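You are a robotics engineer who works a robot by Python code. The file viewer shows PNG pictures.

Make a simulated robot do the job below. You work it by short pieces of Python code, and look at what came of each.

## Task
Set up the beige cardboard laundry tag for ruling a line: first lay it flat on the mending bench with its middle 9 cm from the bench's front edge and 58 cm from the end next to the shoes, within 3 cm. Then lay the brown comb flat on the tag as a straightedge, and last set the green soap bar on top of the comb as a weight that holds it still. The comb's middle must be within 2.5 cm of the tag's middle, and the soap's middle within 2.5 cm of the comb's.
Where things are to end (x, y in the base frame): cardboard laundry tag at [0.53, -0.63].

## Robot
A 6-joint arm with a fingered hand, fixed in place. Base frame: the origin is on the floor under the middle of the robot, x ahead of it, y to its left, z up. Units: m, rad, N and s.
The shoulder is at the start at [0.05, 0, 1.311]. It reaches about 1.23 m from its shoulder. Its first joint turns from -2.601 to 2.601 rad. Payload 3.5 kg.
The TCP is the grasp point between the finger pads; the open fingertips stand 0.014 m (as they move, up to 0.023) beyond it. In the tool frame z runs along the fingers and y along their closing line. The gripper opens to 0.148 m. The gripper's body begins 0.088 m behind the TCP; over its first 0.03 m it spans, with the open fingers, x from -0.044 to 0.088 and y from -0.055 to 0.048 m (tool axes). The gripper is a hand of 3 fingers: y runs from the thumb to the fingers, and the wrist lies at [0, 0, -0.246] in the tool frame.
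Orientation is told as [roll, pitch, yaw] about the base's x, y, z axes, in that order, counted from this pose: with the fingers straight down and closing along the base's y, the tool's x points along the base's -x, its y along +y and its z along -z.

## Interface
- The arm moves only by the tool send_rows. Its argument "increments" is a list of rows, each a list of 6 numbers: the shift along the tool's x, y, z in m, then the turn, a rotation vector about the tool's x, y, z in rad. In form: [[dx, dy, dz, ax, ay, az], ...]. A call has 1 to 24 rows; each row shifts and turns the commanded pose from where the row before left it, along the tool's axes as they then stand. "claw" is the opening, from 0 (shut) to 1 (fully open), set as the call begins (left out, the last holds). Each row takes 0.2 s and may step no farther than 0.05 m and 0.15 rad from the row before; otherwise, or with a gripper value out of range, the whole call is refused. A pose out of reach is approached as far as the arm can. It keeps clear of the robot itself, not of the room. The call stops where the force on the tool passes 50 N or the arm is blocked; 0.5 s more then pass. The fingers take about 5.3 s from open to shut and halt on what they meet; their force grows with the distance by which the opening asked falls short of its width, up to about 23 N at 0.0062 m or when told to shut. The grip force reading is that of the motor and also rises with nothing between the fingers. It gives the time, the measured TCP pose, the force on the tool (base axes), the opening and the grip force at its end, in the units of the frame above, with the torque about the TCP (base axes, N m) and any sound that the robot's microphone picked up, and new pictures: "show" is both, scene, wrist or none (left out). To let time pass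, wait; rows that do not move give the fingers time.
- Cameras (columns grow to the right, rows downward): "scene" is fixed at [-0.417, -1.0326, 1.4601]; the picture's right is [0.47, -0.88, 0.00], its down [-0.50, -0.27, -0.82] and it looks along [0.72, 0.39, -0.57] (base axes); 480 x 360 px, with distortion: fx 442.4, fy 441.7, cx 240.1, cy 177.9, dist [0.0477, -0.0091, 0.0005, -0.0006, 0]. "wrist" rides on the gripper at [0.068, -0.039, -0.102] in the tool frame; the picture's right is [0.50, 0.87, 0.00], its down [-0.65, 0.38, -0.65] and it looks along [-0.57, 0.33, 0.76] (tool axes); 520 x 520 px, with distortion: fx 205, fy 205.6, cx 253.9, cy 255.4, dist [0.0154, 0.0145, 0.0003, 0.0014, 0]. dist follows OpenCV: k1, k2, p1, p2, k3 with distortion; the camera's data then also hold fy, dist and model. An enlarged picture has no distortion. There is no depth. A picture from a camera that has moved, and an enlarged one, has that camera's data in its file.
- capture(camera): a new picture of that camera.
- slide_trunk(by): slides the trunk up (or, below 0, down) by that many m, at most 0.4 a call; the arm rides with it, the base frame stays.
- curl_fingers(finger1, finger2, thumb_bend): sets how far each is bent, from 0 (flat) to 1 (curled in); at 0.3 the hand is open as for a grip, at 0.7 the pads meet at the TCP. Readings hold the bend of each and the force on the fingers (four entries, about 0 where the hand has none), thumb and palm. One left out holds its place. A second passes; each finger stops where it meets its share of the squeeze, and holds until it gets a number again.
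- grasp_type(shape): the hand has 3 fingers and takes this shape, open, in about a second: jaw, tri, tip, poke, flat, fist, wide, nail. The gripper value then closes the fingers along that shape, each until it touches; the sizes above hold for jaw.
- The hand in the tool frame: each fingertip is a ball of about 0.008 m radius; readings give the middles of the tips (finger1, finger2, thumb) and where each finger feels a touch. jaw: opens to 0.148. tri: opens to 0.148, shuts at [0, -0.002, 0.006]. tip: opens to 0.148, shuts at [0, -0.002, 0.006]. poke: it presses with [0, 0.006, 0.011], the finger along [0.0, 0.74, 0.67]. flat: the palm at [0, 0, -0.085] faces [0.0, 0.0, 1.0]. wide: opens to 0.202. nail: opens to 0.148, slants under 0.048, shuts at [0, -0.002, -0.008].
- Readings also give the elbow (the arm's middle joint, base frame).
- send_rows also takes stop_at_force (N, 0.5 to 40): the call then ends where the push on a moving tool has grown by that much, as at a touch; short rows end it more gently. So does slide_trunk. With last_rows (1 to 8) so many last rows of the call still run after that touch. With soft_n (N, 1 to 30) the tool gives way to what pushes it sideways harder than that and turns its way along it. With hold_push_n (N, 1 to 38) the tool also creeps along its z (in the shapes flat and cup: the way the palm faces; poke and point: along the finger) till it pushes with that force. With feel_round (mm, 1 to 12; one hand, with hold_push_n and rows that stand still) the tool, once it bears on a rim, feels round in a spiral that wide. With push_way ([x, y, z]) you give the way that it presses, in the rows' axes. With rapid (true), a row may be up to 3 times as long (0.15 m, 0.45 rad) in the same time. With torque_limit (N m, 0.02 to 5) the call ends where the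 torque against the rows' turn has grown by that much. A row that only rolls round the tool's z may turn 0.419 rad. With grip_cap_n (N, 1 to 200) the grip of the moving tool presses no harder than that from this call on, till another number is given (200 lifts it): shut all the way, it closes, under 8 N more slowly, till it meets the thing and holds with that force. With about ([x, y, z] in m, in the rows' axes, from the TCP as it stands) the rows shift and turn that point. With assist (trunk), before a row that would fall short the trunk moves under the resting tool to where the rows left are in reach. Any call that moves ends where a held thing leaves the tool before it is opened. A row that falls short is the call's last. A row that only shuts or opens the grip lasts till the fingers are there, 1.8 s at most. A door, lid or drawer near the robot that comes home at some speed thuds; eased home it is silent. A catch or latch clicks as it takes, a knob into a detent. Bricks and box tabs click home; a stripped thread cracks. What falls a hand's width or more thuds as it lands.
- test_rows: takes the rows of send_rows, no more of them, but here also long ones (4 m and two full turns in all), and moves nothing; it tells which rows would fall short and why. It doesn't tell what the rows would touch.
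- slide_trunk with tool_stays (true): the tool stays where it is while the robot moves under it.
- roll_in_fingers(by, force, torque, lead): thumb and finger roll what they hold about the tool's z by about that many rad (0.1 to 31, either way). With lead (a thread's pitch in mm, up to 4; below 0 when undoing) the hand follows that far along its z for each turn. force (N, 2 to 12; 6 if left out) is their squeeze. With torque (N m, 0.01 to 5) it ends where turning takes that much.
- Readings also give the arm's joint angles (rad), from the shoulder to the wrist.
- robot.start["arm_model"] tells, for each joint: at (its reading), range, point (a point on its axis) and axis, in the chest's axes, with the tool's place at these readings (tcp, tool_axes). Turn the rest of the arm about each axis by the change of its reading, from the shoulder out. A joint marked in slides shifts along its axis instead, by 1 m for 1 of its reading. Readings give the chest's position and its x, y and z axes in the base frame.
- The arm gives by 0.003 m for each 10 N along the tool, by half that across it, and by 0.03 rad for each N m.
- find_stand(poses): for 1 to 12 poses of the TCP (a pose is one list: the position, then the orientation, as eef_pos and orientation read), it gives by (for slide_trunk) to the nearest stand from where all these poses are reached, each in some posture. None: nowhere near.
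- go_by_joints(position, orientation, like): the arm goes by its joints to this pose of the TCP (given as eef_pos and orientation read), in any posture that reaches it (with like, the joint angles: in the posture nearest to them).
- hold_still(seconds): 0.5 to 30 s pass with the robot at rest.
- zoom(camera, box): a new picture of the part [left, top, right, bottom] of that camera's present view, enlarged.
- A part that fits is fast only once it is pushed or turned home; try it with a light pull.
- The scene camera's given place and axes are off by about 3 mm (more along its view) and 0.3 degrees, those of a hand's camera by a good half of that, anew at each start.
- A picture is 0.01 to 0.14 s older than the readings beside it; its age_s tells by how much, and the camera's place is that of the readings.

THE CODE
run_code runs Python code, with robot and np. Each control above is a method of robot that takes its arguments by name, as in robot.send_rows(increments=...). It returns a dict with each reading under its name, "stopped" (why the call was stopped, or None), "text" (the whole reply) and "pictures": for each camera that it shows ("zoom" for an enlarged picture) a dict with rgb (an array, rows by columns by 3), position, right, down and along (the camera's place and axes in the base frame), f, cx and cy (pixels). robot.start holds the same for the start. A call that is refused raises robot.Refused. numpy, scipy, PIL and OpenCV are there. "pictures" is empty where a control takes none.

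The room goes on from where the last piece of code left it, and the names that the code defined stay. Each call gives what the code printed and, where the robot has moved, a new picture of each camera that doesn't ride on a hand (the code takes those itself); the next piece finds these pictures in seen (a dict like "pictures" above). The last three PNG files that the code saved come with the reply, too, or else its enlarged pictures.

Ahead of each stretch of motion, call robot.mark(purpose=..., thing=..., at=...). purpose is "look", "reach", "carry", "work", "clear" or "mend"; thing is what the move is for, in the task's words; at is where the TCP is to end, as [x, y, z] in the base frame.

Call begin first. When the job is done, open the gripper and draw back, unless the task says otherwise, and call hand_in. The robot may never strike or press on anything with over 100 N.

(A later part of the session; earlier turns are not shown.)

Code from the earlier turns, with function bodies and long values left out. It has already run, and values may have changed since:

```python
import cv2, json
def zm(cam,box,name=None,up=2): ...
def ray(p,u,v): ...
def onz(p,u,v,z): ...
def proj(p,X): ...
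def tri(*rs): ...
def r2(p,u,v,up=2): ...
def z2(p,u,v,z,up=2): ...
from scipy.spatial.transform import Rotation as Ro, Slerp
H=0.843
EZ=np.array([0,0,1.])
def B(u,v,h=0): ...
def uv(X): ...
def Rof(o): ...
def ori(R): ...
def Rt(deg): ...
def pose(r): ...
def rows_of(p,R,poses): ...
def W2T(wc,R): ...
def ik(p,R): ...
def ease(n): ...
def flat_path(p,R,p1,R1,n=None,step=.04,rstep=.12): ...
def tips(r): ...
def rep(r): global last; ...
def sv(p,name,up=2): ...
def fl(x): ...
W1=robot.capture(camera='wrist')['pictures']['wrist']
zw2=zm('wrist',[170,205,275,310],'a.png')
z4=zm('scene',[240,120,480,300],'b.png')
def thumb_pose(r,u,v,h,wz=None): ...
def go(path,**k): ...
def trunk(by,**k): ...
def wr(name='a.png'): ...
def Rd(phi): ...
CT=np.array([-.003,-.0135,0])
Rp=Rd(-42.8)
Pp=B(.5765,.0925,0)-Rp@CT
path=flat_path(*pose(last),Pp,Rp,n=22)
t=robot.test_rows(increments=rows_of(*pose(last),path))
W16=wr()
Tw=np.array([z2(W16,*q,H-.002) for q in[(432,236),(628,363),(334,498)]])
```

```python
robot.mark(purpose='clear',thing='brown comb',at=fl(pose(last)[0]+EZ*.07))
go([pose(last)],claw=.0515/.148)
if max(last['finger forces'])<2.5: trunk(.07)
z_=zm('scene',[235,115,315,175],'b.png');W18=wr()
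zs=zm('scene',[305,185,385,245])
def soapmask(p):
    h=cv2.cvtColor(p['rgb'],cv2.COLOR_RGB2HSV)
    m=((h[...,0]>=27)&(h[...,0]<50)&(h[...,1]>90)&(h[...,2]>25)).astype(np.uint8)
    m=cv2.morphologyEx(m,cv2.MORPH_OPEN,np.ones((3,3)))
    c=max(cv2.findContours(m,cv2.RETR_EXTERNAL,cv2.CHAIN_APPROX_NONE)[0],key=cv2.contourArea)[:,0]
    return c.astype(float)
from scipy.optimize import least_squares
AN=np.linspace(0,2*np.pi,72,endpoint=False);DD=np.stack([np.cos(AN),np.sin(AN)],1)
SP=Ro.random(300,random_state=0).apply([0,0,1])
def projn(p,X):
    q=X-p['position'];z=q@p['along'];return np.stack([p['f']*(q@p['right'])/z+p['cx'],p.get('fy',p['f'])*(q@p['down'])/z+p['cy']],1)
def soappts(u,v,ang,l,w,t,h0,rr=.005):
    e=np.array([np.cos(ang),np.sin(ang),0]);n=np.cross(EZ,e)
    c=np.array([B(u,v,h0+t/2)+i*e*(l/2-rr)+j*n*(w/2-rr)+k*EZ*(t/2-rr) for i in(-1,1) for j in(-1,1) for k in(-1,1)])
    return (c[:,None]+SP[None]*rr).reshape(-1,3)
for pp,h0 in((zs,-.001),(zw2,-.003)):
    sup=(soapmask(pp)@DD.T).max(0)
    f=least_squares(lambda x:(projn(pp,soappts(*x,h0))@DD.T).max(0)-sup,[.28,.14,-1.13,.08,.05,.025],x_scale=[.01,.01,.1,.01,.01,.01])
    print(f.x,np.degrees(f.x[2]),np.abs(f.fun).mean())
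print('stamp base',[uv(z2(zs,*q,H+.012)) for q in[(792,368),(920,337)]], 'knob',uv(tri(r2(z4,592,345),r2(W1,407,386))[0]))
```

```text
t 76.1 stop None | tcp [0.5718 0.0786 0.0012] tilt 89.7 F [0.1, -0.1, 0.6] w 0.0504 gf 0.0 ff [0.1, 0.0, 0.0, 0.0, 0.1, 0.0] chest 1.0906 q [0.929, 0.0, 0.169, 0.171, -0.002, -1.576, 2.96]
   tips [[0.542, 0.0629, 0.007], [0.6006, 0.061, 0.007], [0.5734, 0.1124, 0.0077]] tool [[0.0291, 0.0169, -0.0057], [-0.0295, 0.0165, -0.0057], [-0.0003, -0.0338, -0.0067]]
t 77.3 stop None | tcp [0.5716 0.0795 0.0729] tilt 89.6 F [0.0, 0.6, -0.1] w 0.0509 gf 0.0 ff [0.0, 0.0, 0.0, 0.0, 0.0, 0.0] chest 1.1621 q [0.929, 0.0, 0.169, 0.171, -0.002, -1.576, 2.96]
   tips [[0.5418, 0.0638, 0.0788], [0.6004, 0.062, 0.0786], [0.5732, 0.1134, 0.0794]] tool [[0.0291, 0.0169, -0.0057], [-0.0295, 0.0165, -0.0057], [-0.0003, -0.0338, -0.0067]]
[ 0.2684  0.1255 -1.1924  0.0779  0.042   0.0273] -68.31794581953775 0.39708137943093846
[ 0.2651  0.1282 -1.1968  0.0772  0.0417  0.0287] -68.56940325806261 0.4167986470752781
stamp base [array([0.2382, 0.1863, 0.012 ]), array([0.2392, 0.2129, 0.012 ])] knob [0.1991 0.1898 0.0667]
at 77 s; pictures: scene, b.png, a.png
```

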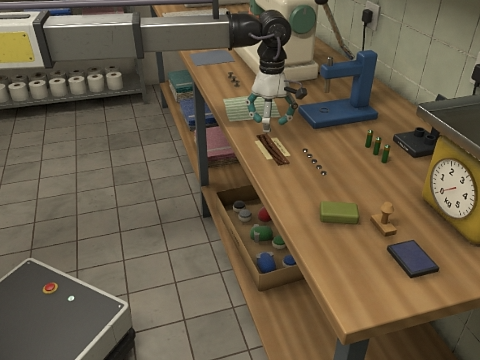

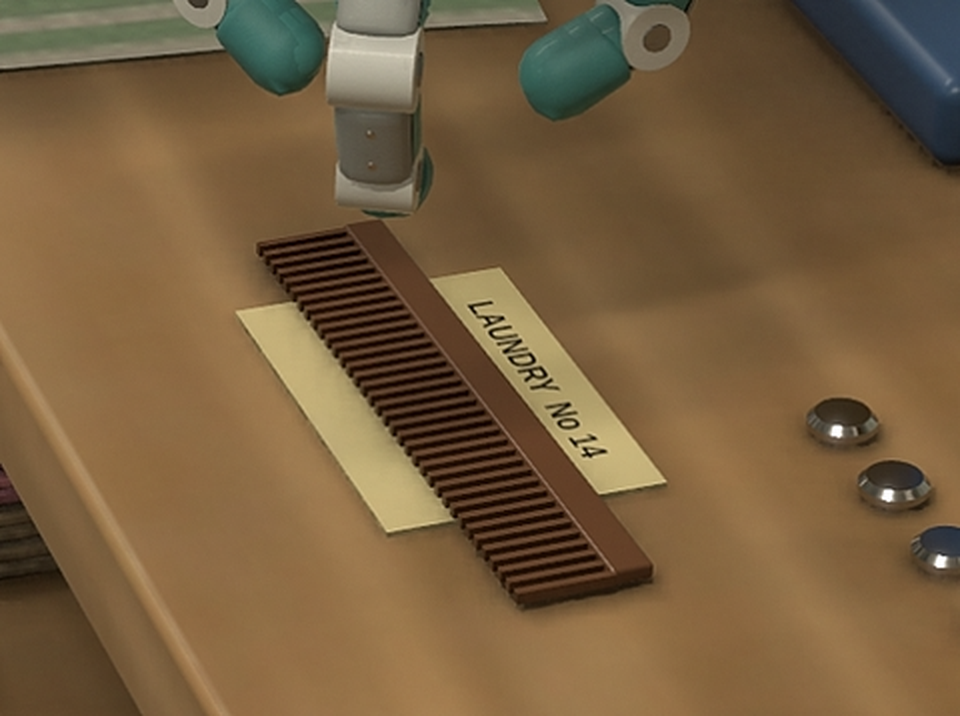

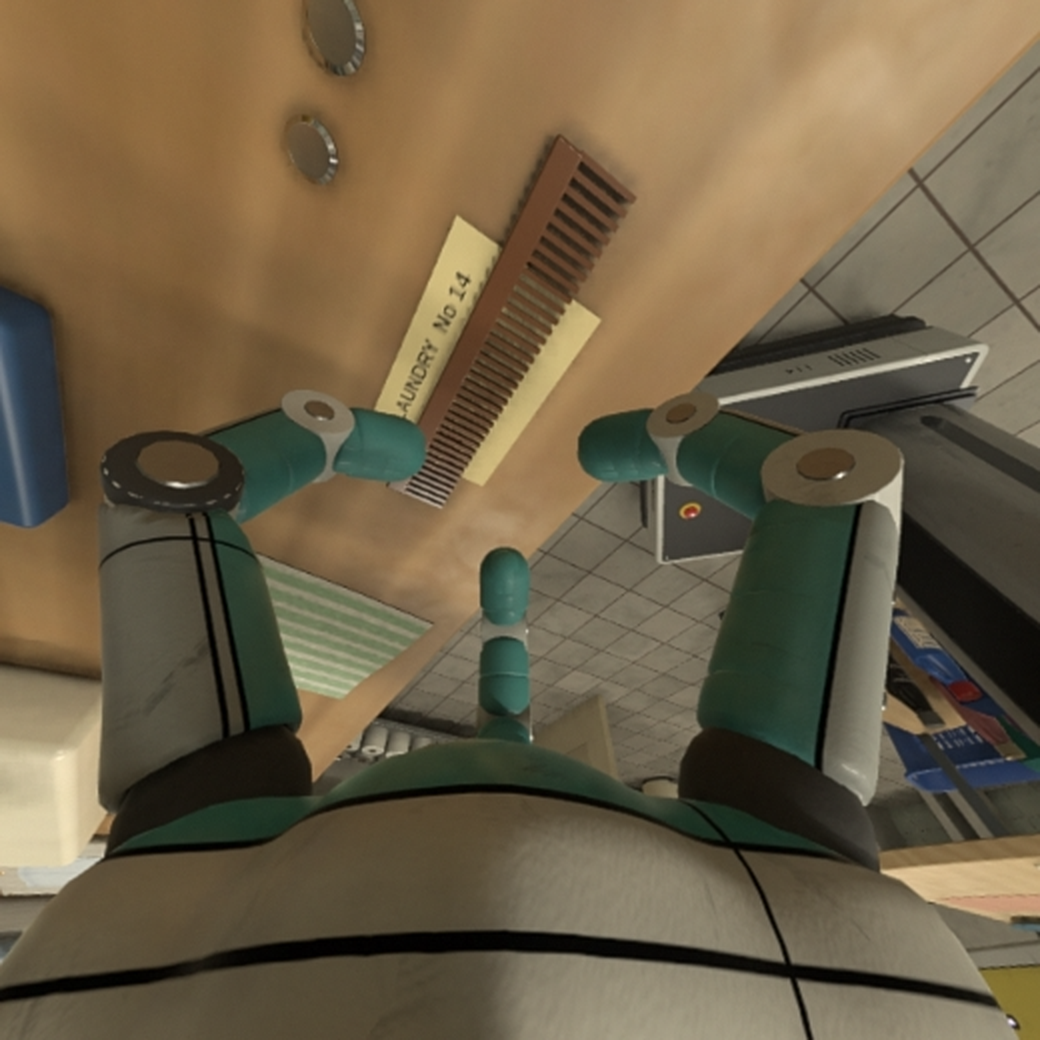

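```python
Cw=np.array([z2(W18,*q,H+.002) for q in[(560,135),(636,198),(442,507),(388,485)]]);print(uv(Cw),uv(Cw.mean(0)))
Tw=np.array([z2(W18,*q,H-.002) for q in[(457,214),(601,320),(482,487)]]);print(uv(Tw),uv((Tw[0]+Tw[2])/2))
Cs=np.array([z2(z_,*q,H+.005) for q in[(653,567),(521,600),(256,243),(381,220)]]);print(uv(Cs),uv(Cs.mean(0)))
ST=np.array([0,.013,0])
Rg=Rd(111.6);Pg=B(.267,.128,.019)-Rg@ST
robot.mark(purpose='reach',thing='green soap bar',at=fl(Pg))
rep(robot.grasp_type(shape='tri'))
p,R=pose(last)
wv=np.minimum(np.minimum(np.arange(1,25),np.arange(24,0,-1))/4,1);tt=np.cumsum(wv)/wv.sum()
rv=Ro.from_matrix(R.T@Rg).as_rotvec()
path=[(np.array([*(p+(Pg-p)*t)[:2],p[2]]),R@Ro.from_rotvec(rv*t).as_matrix()) for t in tt]
t=robot.test_rows(increments=rows_of(p,R,path));print(t['text'],ik(*path[-1]),rv)
if 'every row' in t['text']:
    go(path,claw=.55,grip_cap_n=7)
z_=zm('scene',[290,160,410,250],'b.png');W19=wr();zw=zm('wrist',[170,130,340,300],'c.png')
```

```text
[[0.4958 0.1077 0.002 ]
 [0.4944 0.0769 0.002 ]
 [0.6515 0.0722 0.002 ]
 [0.6529 0.1033 0.002 ]] [0.5737 0.09   0.002 ]
[[ 0.5305  0.1261 -0.002 ]
 [ 0.5301  0.0602 -0.002 ]
 [ 0.6303  0.0588 -0.002 ]] [ 0.5804  0.0925 -0.002 ]
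[[0.4938 0.1045 0.005 ]
 [0.49   0.0729 0.005 ]
 [0.6521 0.0684 0.005 ]
 [0.6539 0.1004 0.005 ]] [0.5725 0.0865 0.005 ]
t 78.2 stop None | tcp [0.5714 0.0787 0.0712] tilt 89.6 F [-0.6, 0.3, 0.2] w 0.1384 gf 0.1 ff [0.1, 0.1, 0.0, 0.0, 0.0, 0.0] chest 1.1607 q [0.929, 0.0, 0.169, 0.171, -0.002, -1.576, 2.96]
   tips [[0.4994, 0.0406, 0.0656], [0.6393, 0.0366, 0.065], [0.5746, 0.1584, 0.0641]] tool [[0.0705, 0.0408, 0.006], [-0.0695, 0.0394, 0.0063], [-0.0001, -0.0798, 0.0066]]
every row is in reach
fingertips at the last pose, as now bent (base frame): [[0.411, -0.873, 0.91], [0.281, -0.925, 0.91], [0.302, -0.787, 0.909]] [ 1.2554  0.906   0.     -1.5708 -0.0616  1.1599] [ 0.0045  0.0075 -2.6946]
t 83.5 stop None | tcp [0.2716 0.1155 0.0719] tilt 89.8 F [-0.7, -0.5, -0.4] w 0.0812 gf 0.2 ff [0.1, 0.0, 0.1, 0.1, 0.1, 0.0] chest 1.1612 q [1.257, 0.0, 0.232, 0.234, 0.003, -1.573, -0.063]
   tips [[0.3006, 0.1533, 0.0655], [0.2234, 0.1206, 0.0663], [0.291, 0.0701, 0.0654]] tool [[0.0416, 0.0232, 0.0065], [-0.0422, 0.0238, 0.0054], [-0.0002, -0.0493, 0.0066]]
at 83 s; pictures: scene, b.png, a.png, c.png
```

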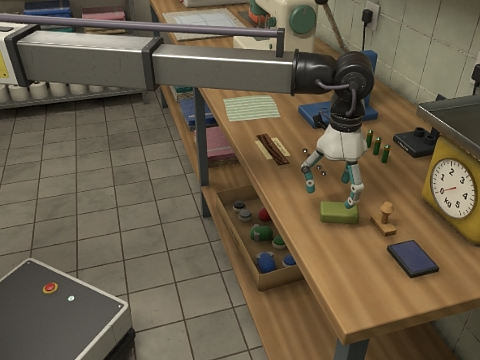

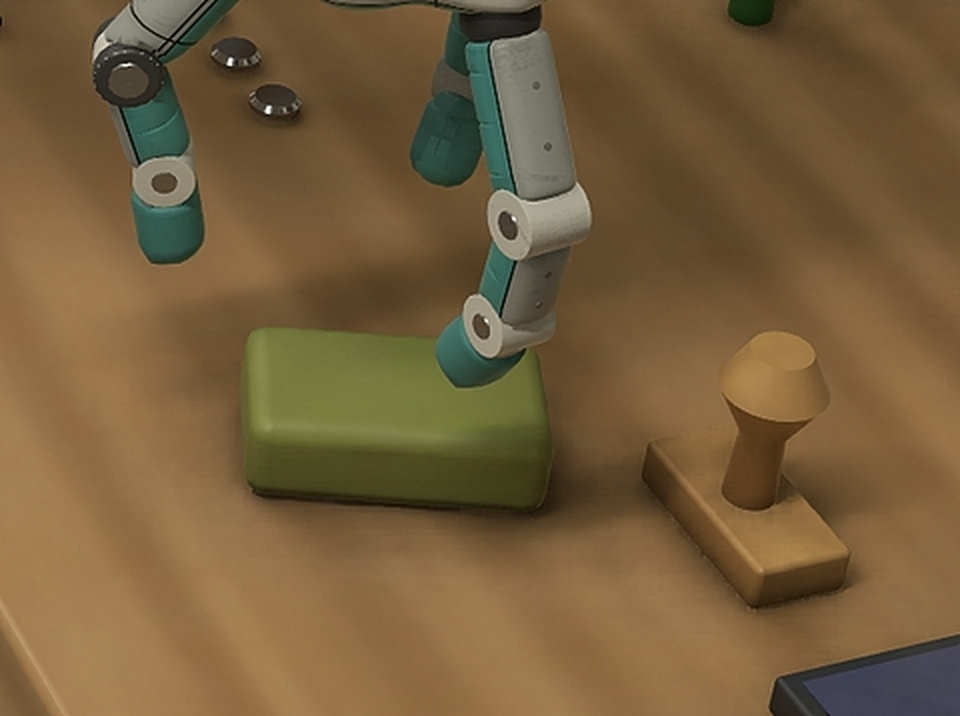

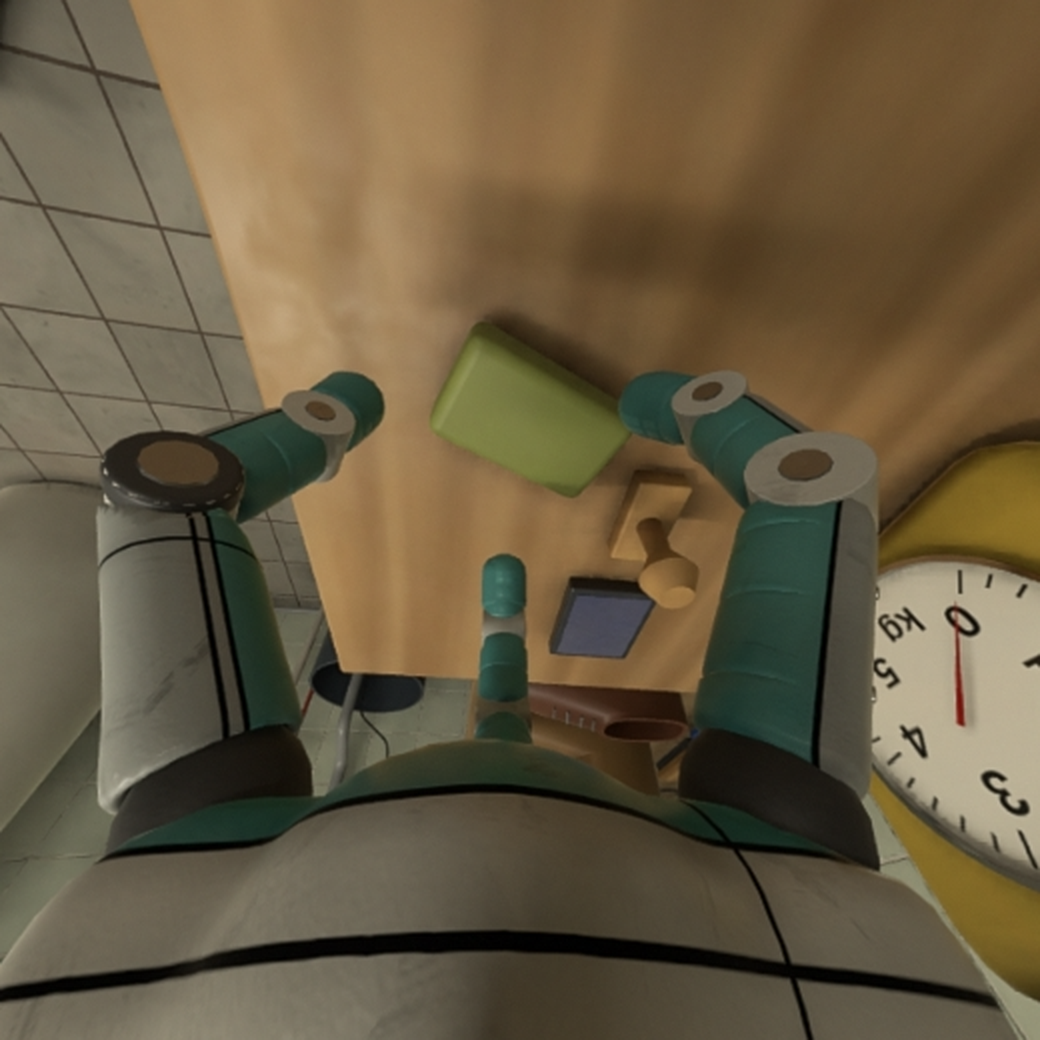

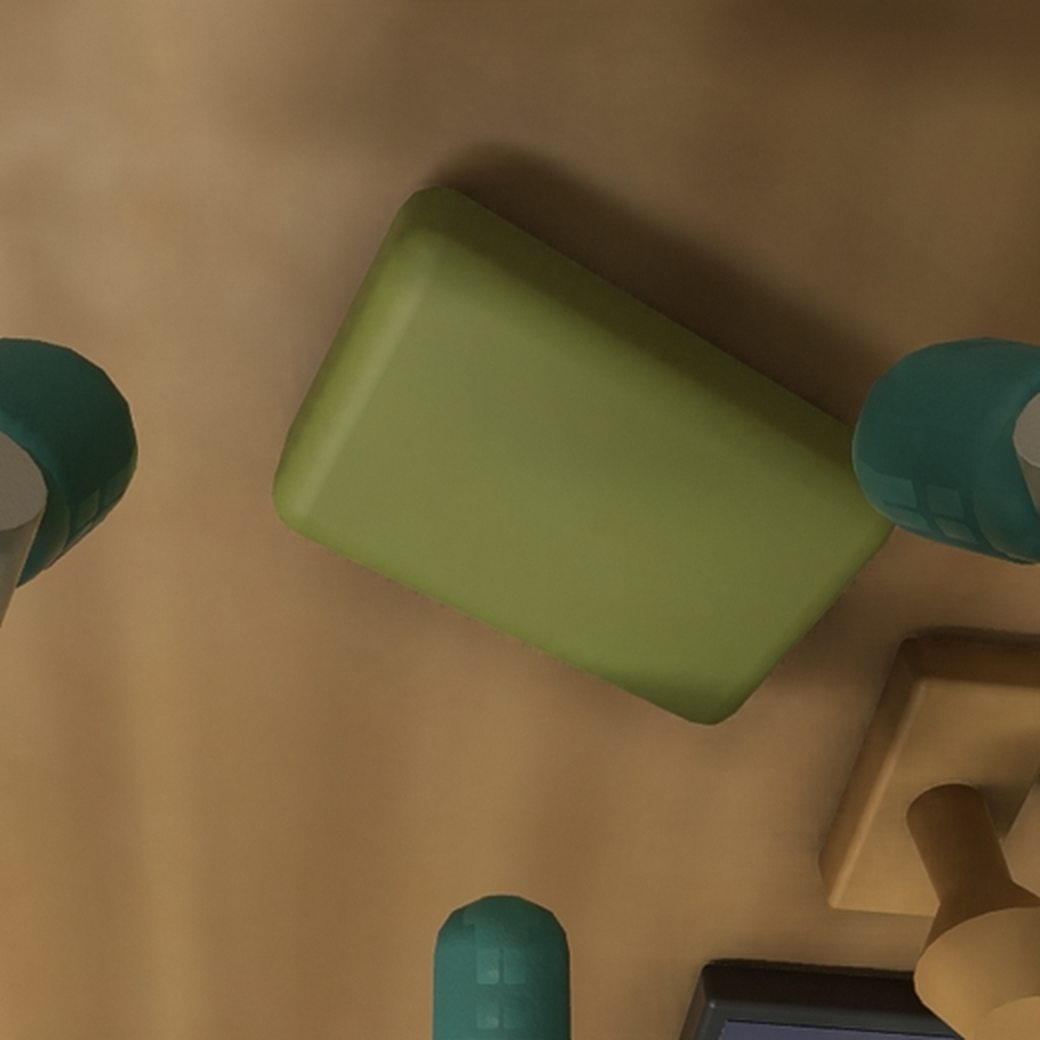

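```python
sup=(soapmask(zw)@DD.T).max(0)
f=least_squares(lambda x:(projn(zw,soappts(*x,.0775,.042,.028,-.003))@DD.T).max(0)-sup,[.267,.128,-1.19],x_scale=[.01,.01,.1],loss='soft_l1')
print(f.x,np.degrees(f.x[2]),np.abs(f.fun).mean())
if np.hypot(f.x[0]-.267,f.x[1]-.128)<.005:
    trunk(.018-uv(pose(last)[0])[2])
    if last['stopped'] is None and np.linalg.norm(last['contact_force'])<3:
        go([pose(last)],claw=0,grip_cap_n=8)
z_=zm('scene',[290,160,410,250],'b.png');W20=wr();zw=zm('wrist',[170,150,340,320],'c.png')
```

```text
[ 0.2633  0.1272 -1.1641] -66.69659440977112 2.3418328287470143
t 84.7 stop None | tcp [0.2716 0.1159 0.0187] tilt 89.8 F [0.4, -1.0, 0.2] w 0.0812 gf 0.0 ff [0.0, 0.0, 0.1, 0.0, 0.1, 0.0] chest 1.1073 q [1.257, 0.0, 0.232, 0.234, 0.003, -1.573, -0.061]
   tips [[0.3005, 0.1537, 0.0123], [0.2234, 0.1209, 0.0131], [0.2911, 0.0706, 0.0122]] tool [[0.0416, 0.0232, 0.0065], [-0.0422, 0.0238, 0.0054], [-0.0002, -0.0493, 0.0066]]
t 86.6 stop None | tcp [0.2715 0.116  0.0187] tilt 89.8 F [-0.2, 0.6, 0.3] w 0.0489 gf 7.9 ff [5.8, 6.1, 0.1, 0.1, 6.7, 0.0] chest 1.1074 q [1.257, 0.0, 0.232, 0.234, 0.003, -1.573, -0.061]
   tips [[0.2927, 0.1441, 0.012], [0.2362, 0.1209, 0.0123], [0.2834, 0.0887, 0.0131]] tool [[0.0306, 0.0174, 0.0068], [-0.0305, 0.0186, 0.0063], [0.0, -0.0297, 0.0057]]
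    ['touch: [[0.0239, 0.0176, 0.0058], [-0.0236, 0.0183, 0.0068], [-0.0001, -0.0249, 0.0057]]']
at 87 s; pictures: scene, b.png, a.png, c.png
```

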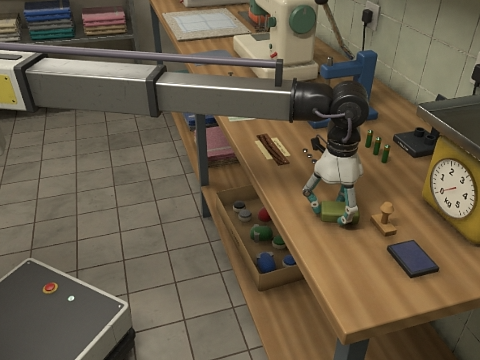

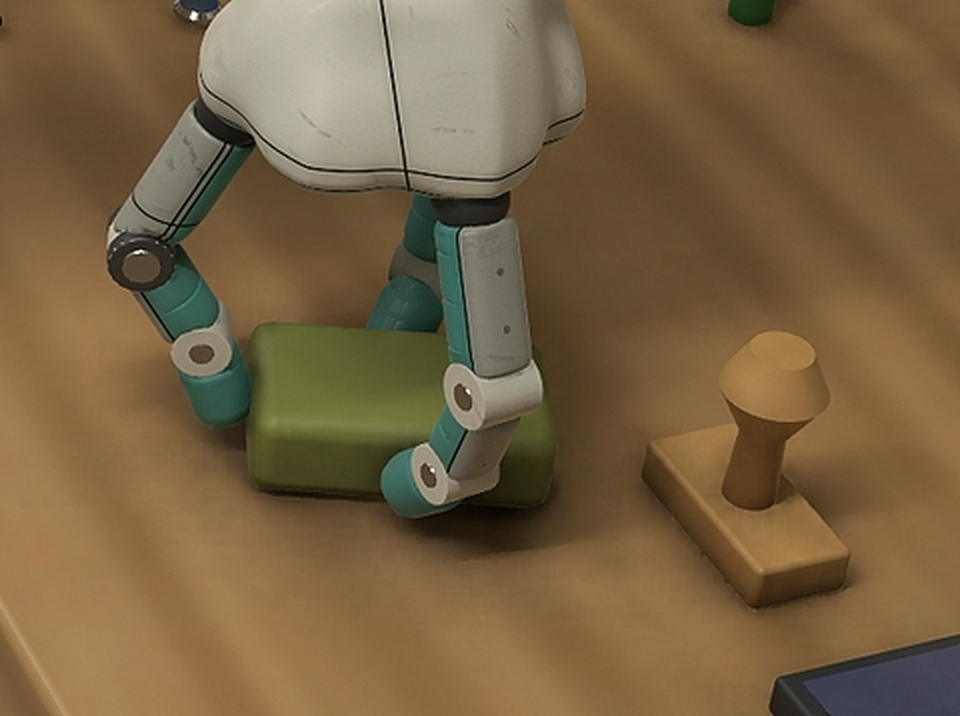

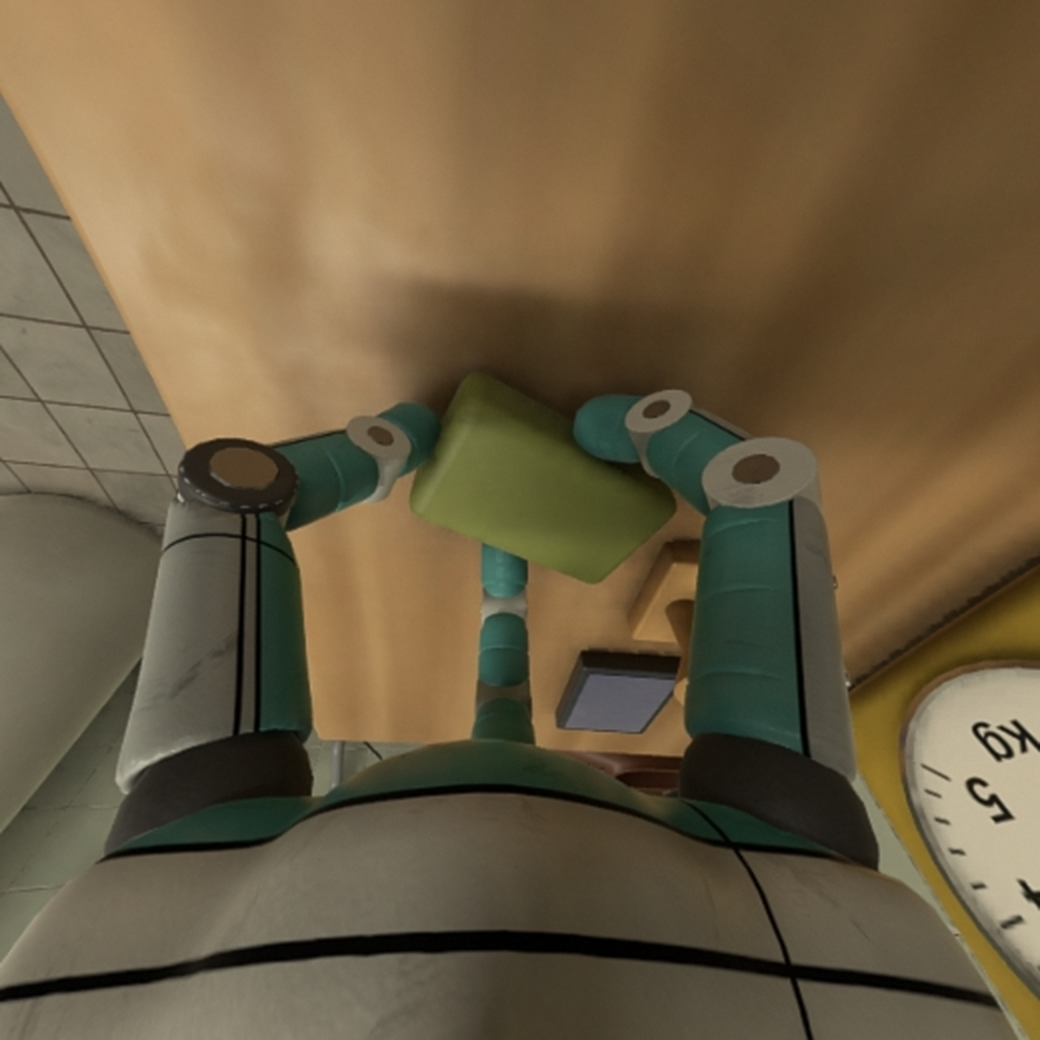

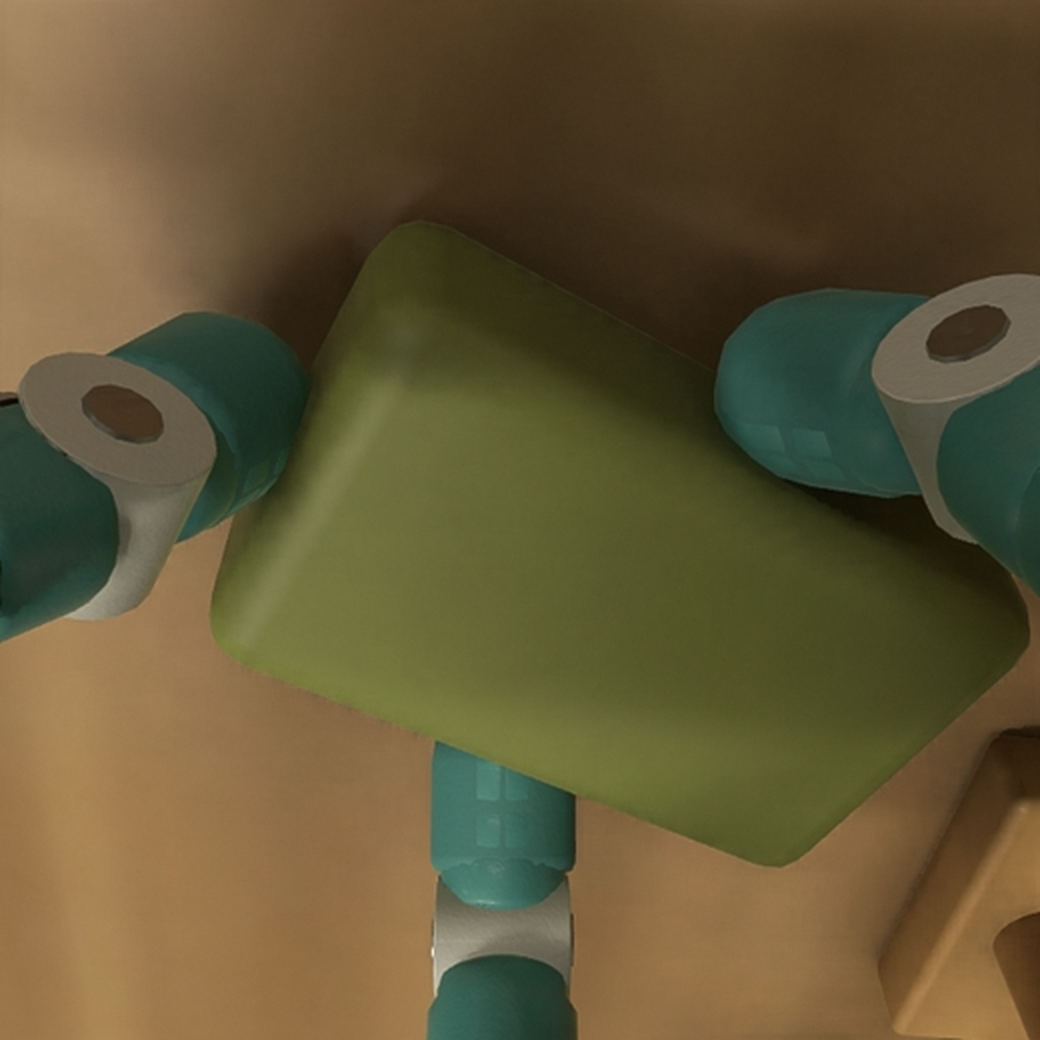

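```python
ST=np.array([0,.0155,0])
Rp=Rd(46.7);Pp=B(.574,.0898,.025)-Rp@ST
robot.mark(purpose='carry',thing='green soap bar',at=fl(Pp))
trunk(.035)
path=flat_path(*pose(last),Pp,Rp,n=18)
t=robot.test_rows(increments=rows_of(*pose(last),path));print(t['text'],ik(*path[-1]))
if 'every row' in t['text'] and last['stopped'] is None and min(last['finger forces'][:2])>3:
    go(path)
z_=zm('scene',[235,115,315,175],'b.png');W21=wr();zw=zm('wrist',[170,150,340,320],'c.png')
```

```text
t 87.6 stop None | tcp [0.272  0.1156 0.0519] tilt 89.9 F [0.2, 0.4, -1.3] w 0.0489 gf 7.8 ff [6.4, 6.4, 0.0, 0.0, 6.7, 0.1] chest 1.1434 q [1.257, 0.0, 0.232, 0.234, 0.002, -1.573, -0.061]
   tips [[0.2922, 0.1429, 0.0466], [0.2366, 0.1205, 0.0455], [0.2839, 0.0884, 0.0463]] tool [[0.0294, 0.017, 0.0053], [-0.0305, 0.0186, 0.0063], [0.0, -0.0297, 0.0057]]
    ['touch: [[0.024, 0.0177, 0.0055], [-0.0244, 0.0176, 0.0059], [0.0007, -0.025, 0.0066]]']
every row is in reach
fingertips at the last pose, as now bent (base frame): [[0.546, -0.651, 0.891], [0.503, -0.611, 0.891], [0.557, -0.597, 0.891]] [ 0.9039  0.7866 -0.     -1.5708  1.4226  1.1406]
t 91.5 stop None | tcp [0.588  0.091  0.0539] tilt 89.7 F [-0.2, -0.2, -1.5] w 0.0493 gf 7.8 ff [7.4, 7.5, 0.1, 0.1, 5.6, 0.0] chest 1.1433 q [0.902, 0.0, 0.173, 0.175, -0.003, -1.566, 1.421]
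   tips [[0.5712, 0.1203, 0.0484], [0.5683, 0.0612, 0.0475], [0.6176, 0.09, 0.0481]] tool [[0.0287, 0.0177, 0.0057], [-0.0305, 0.0186, 0.0063], [0.0, -0.0297, 0.0057]]
    ['touch: [[0.0242, 0.0182, 0.006], [-0.0248, 0.0178, 0.0053], [-0.0002, -0.024, 0.0061]]']
at 92 s; pictures: scene, b.png, a.png, c.png
```

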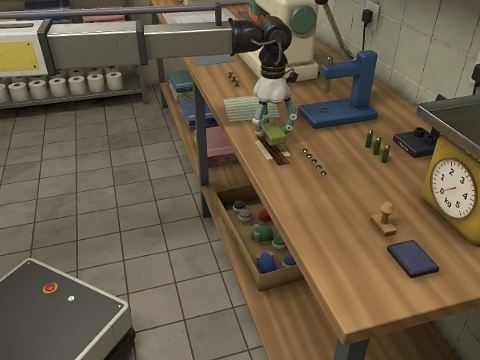

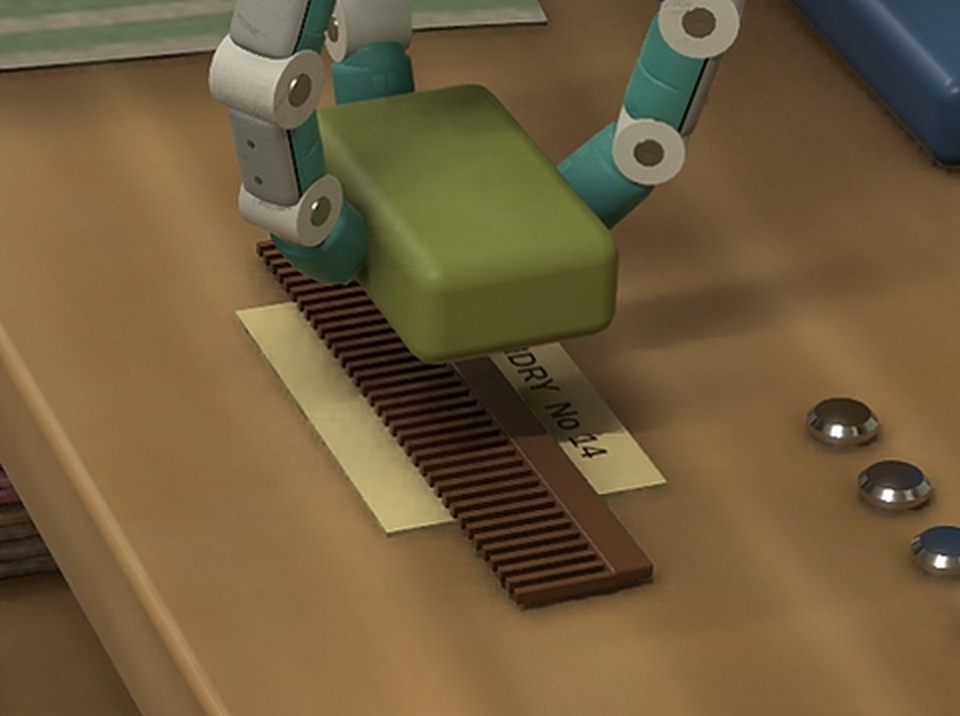

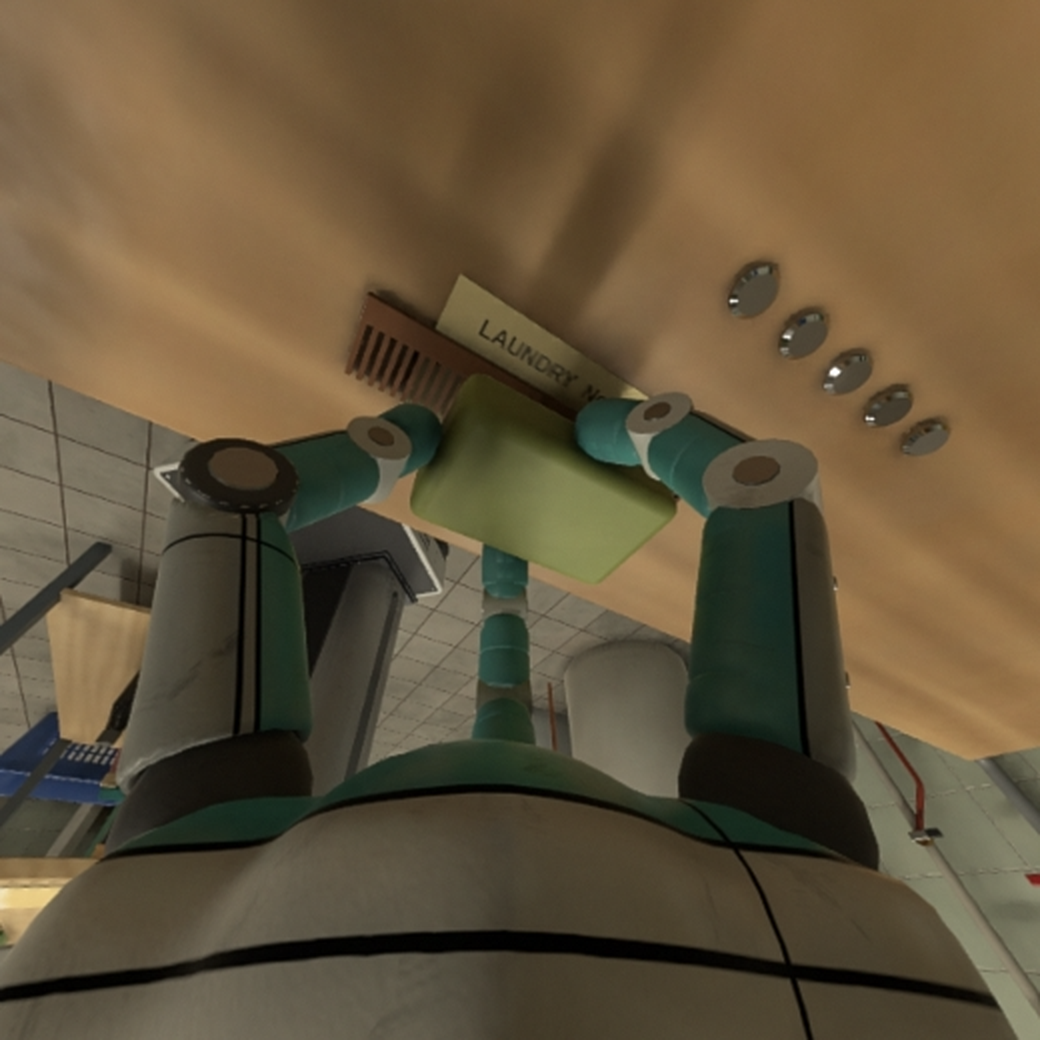

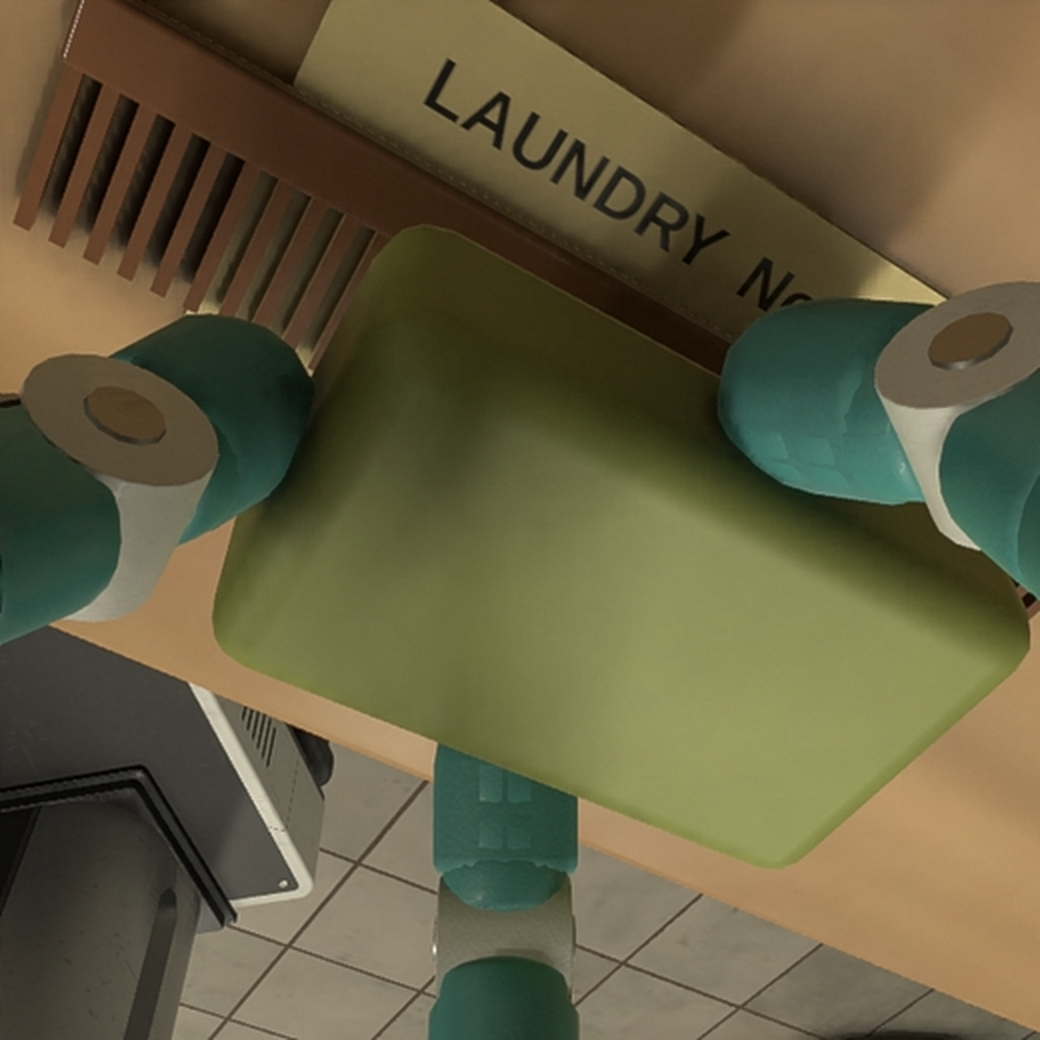

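```python
print([uv(z2(W21,*q,H+.002)) for q in[(368,293),(345,372)]])
trunk(-.031,stop_at_force=3)
z_=zm('scene',[235,115,315,175],'b.png');W22=wr()
```

```text
[array([0.652 , 0.1004, 0.002 ]), array([0.6504, 0.0695, 0.002 ])]
t 94.4 stop the force on the tool changed by as much as was asked; the commanded pose is now the measured one | tcp [0.5891 0.0904 0.0232] tilt 89.6 F [0.0, -0.4, 1.9] w 0.0494 gf 8.2 ff [8.0, 8.1, 0.1, 0.0, 4.9, 0.0] chest 1.1112 q [0.902, 0.0, 0.173, 0.175, -0.003, -1.567, 1.419]
   tips [[0.5724, 0.1198, 0.0177], [0.5694, 0.0607, 0.0169], [0.6187, 0.0894, 0.0174]] tool [[0.0287, 0.0177, 0.0057], [-0.0305, 0.0186, 0.0063], [0.0, -0.0297, 0.0057]]
    ['touch: [[0.0237, 0.0185, 0.0061], [-0.0241, 0.0185, 0.0059], [0.0, -0.0242, 0.0054]]']
at 94 s; pictures: scene, b.png, a.png
```

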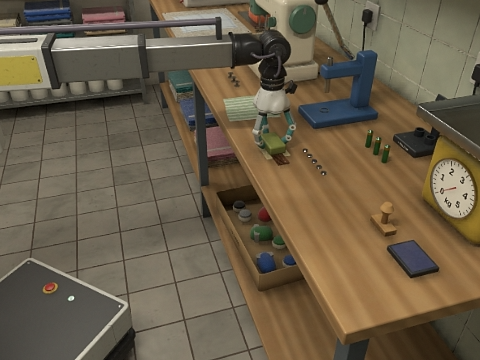

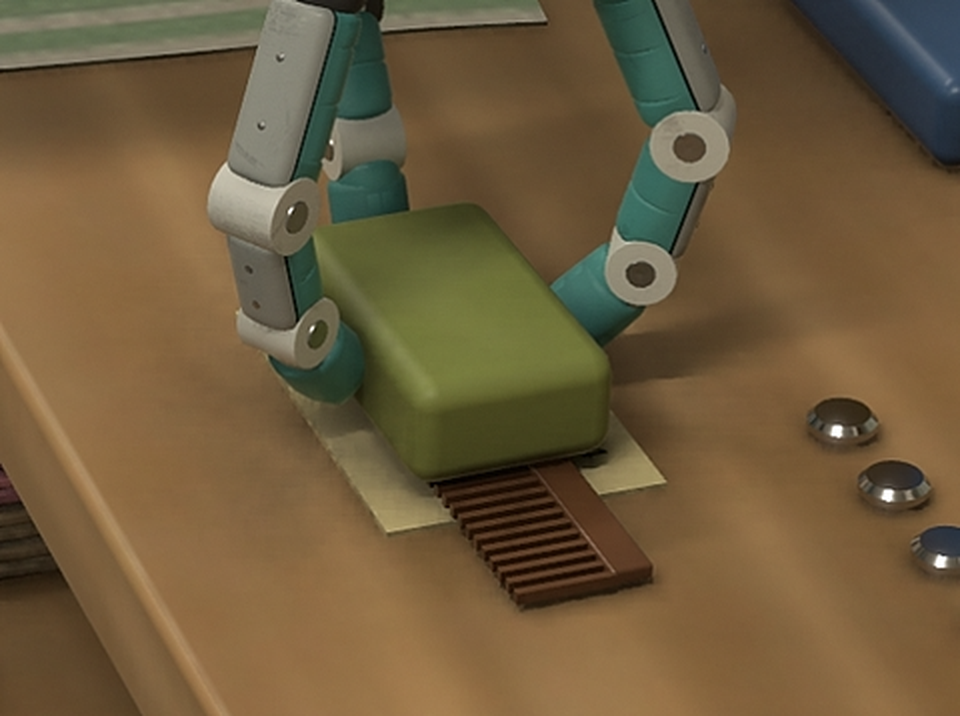

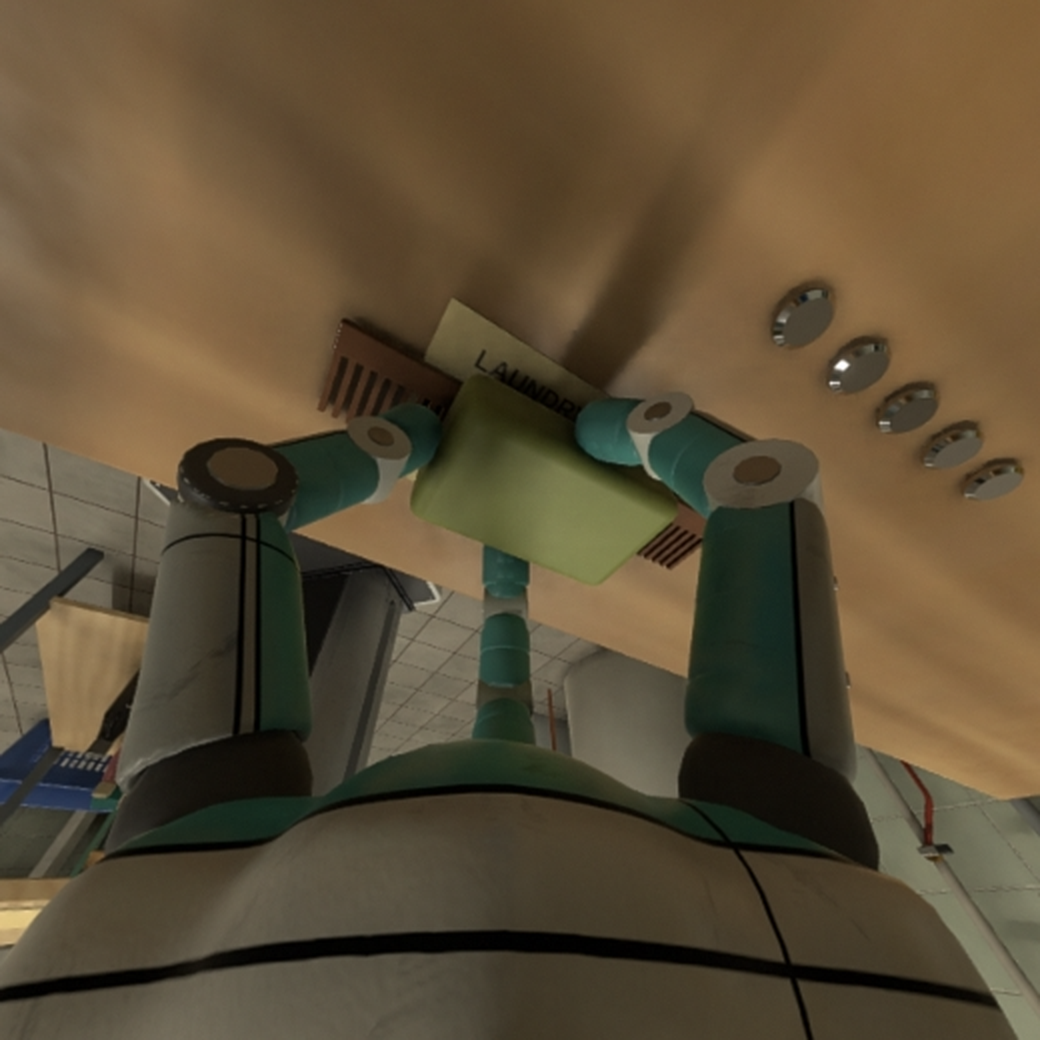

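```python
robot.mark(purpose='clear',thing='green soap bar',at=fl(pose(last)[0]+EZ*.16))
go([pose(last)],claw=.65)
if max(last['finger forces'])<1: trunk(.16)
z_=zm('scene',[235,115,315,175],'b.png');W23=wr();zw=zm('wrist',[190,90,330,230],'c.png')
for pp,h0 in((z_,.005),(zw,.003)):
    hsv=cv2.cvtColor(pp['rgb'],cv2.COLOR_RGB2HSV)
    m=((hsv[...,0]>=30)&(hsv[...,0]<50)&(hsv[...,1]>100)).astype(np.uint8);m=cv2.morphologyEx(m,cv2.MORPH_OPEN,np.ones((5,5)))
    c=max(cv2.findContours(m,cv2.RETR_EXTERNAL,cv2.CHAIN_APPROX_NONE)[0],key=cv2.contourArea)[:,0]
    sup=(c@DD.T).max(0)
    f=least_squares(lambda x:(projn(pp,soappts(*x,.0775,.042,.028,h0))@DD.T).max(0)-sup,[.574,.09,.81],x_scale=[.01,.01,.1],loss='soft_l1')
    print(f.x,np.degrees(f.x[2]),np.abs(f.fun).mean())
T=np.array([z2(z_,*q,H+.001) for q in[(235,312),(666,482)]]);print(T.mean(0),uv(T.mean(0)))
```

```text
t 96.1 stop None | tcp [0.589  0.0905 0.0231] tilt 89.7 F [0.9, 0.1, -0.2] w 0.0958 gf 0.0 ff [0.0, 0.1, 0.0, 0.0, 0.0, 0.1] chest 1.1112 q [0.904, 0.0, 0.173, 0.175, -0.003, -1.566, 1.419]
   tips [[0.5627, 0.139, 0.0172], [0.5594, 0.0424, 0.0165], [0.6447, 0.0891, 0.017]] tool [[0.0475, 0.028, 0.0062], [-0.0492, 0.0279, 0.0065], [0.0006, -0.0557, 0.0059]]
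t 98.3 stop None | tcp [0.5887 0.0903 0.1843] tilt 89.7 F [0.1, -0.4, 0.1] w 0.0957 gf 0.1 ff [0.0, 0.1, 0.0, 0.1, 0.0, 0.0] chest 1.2717 q [0.904, 0.0, 0.173, 0.175, -0.003, -1.566, 1.419]
   tips [[0.5624, 0.1388, 0.1784], [0.559, 0.0422, 0.1777], [0.6443, 0.0889, 0.1782]] tool [[0.0475, 0.028, 0.0062], [-0.0492, 0.0279, 0.0065], [0.0006, -0.0557, 0.0059]]
[0.5927 0.0937 0.8404] 48.15405045557753 9.320288139712183
[0.5753 0.0884 0.8572] 49.11276608743185 2.2300455499396414
[ 0.5304 -0.6255  0.844 ] [0.5801 0.0893 0.001 ]
at 98 s; pictures: scene, b.png, a.png, c.png
```

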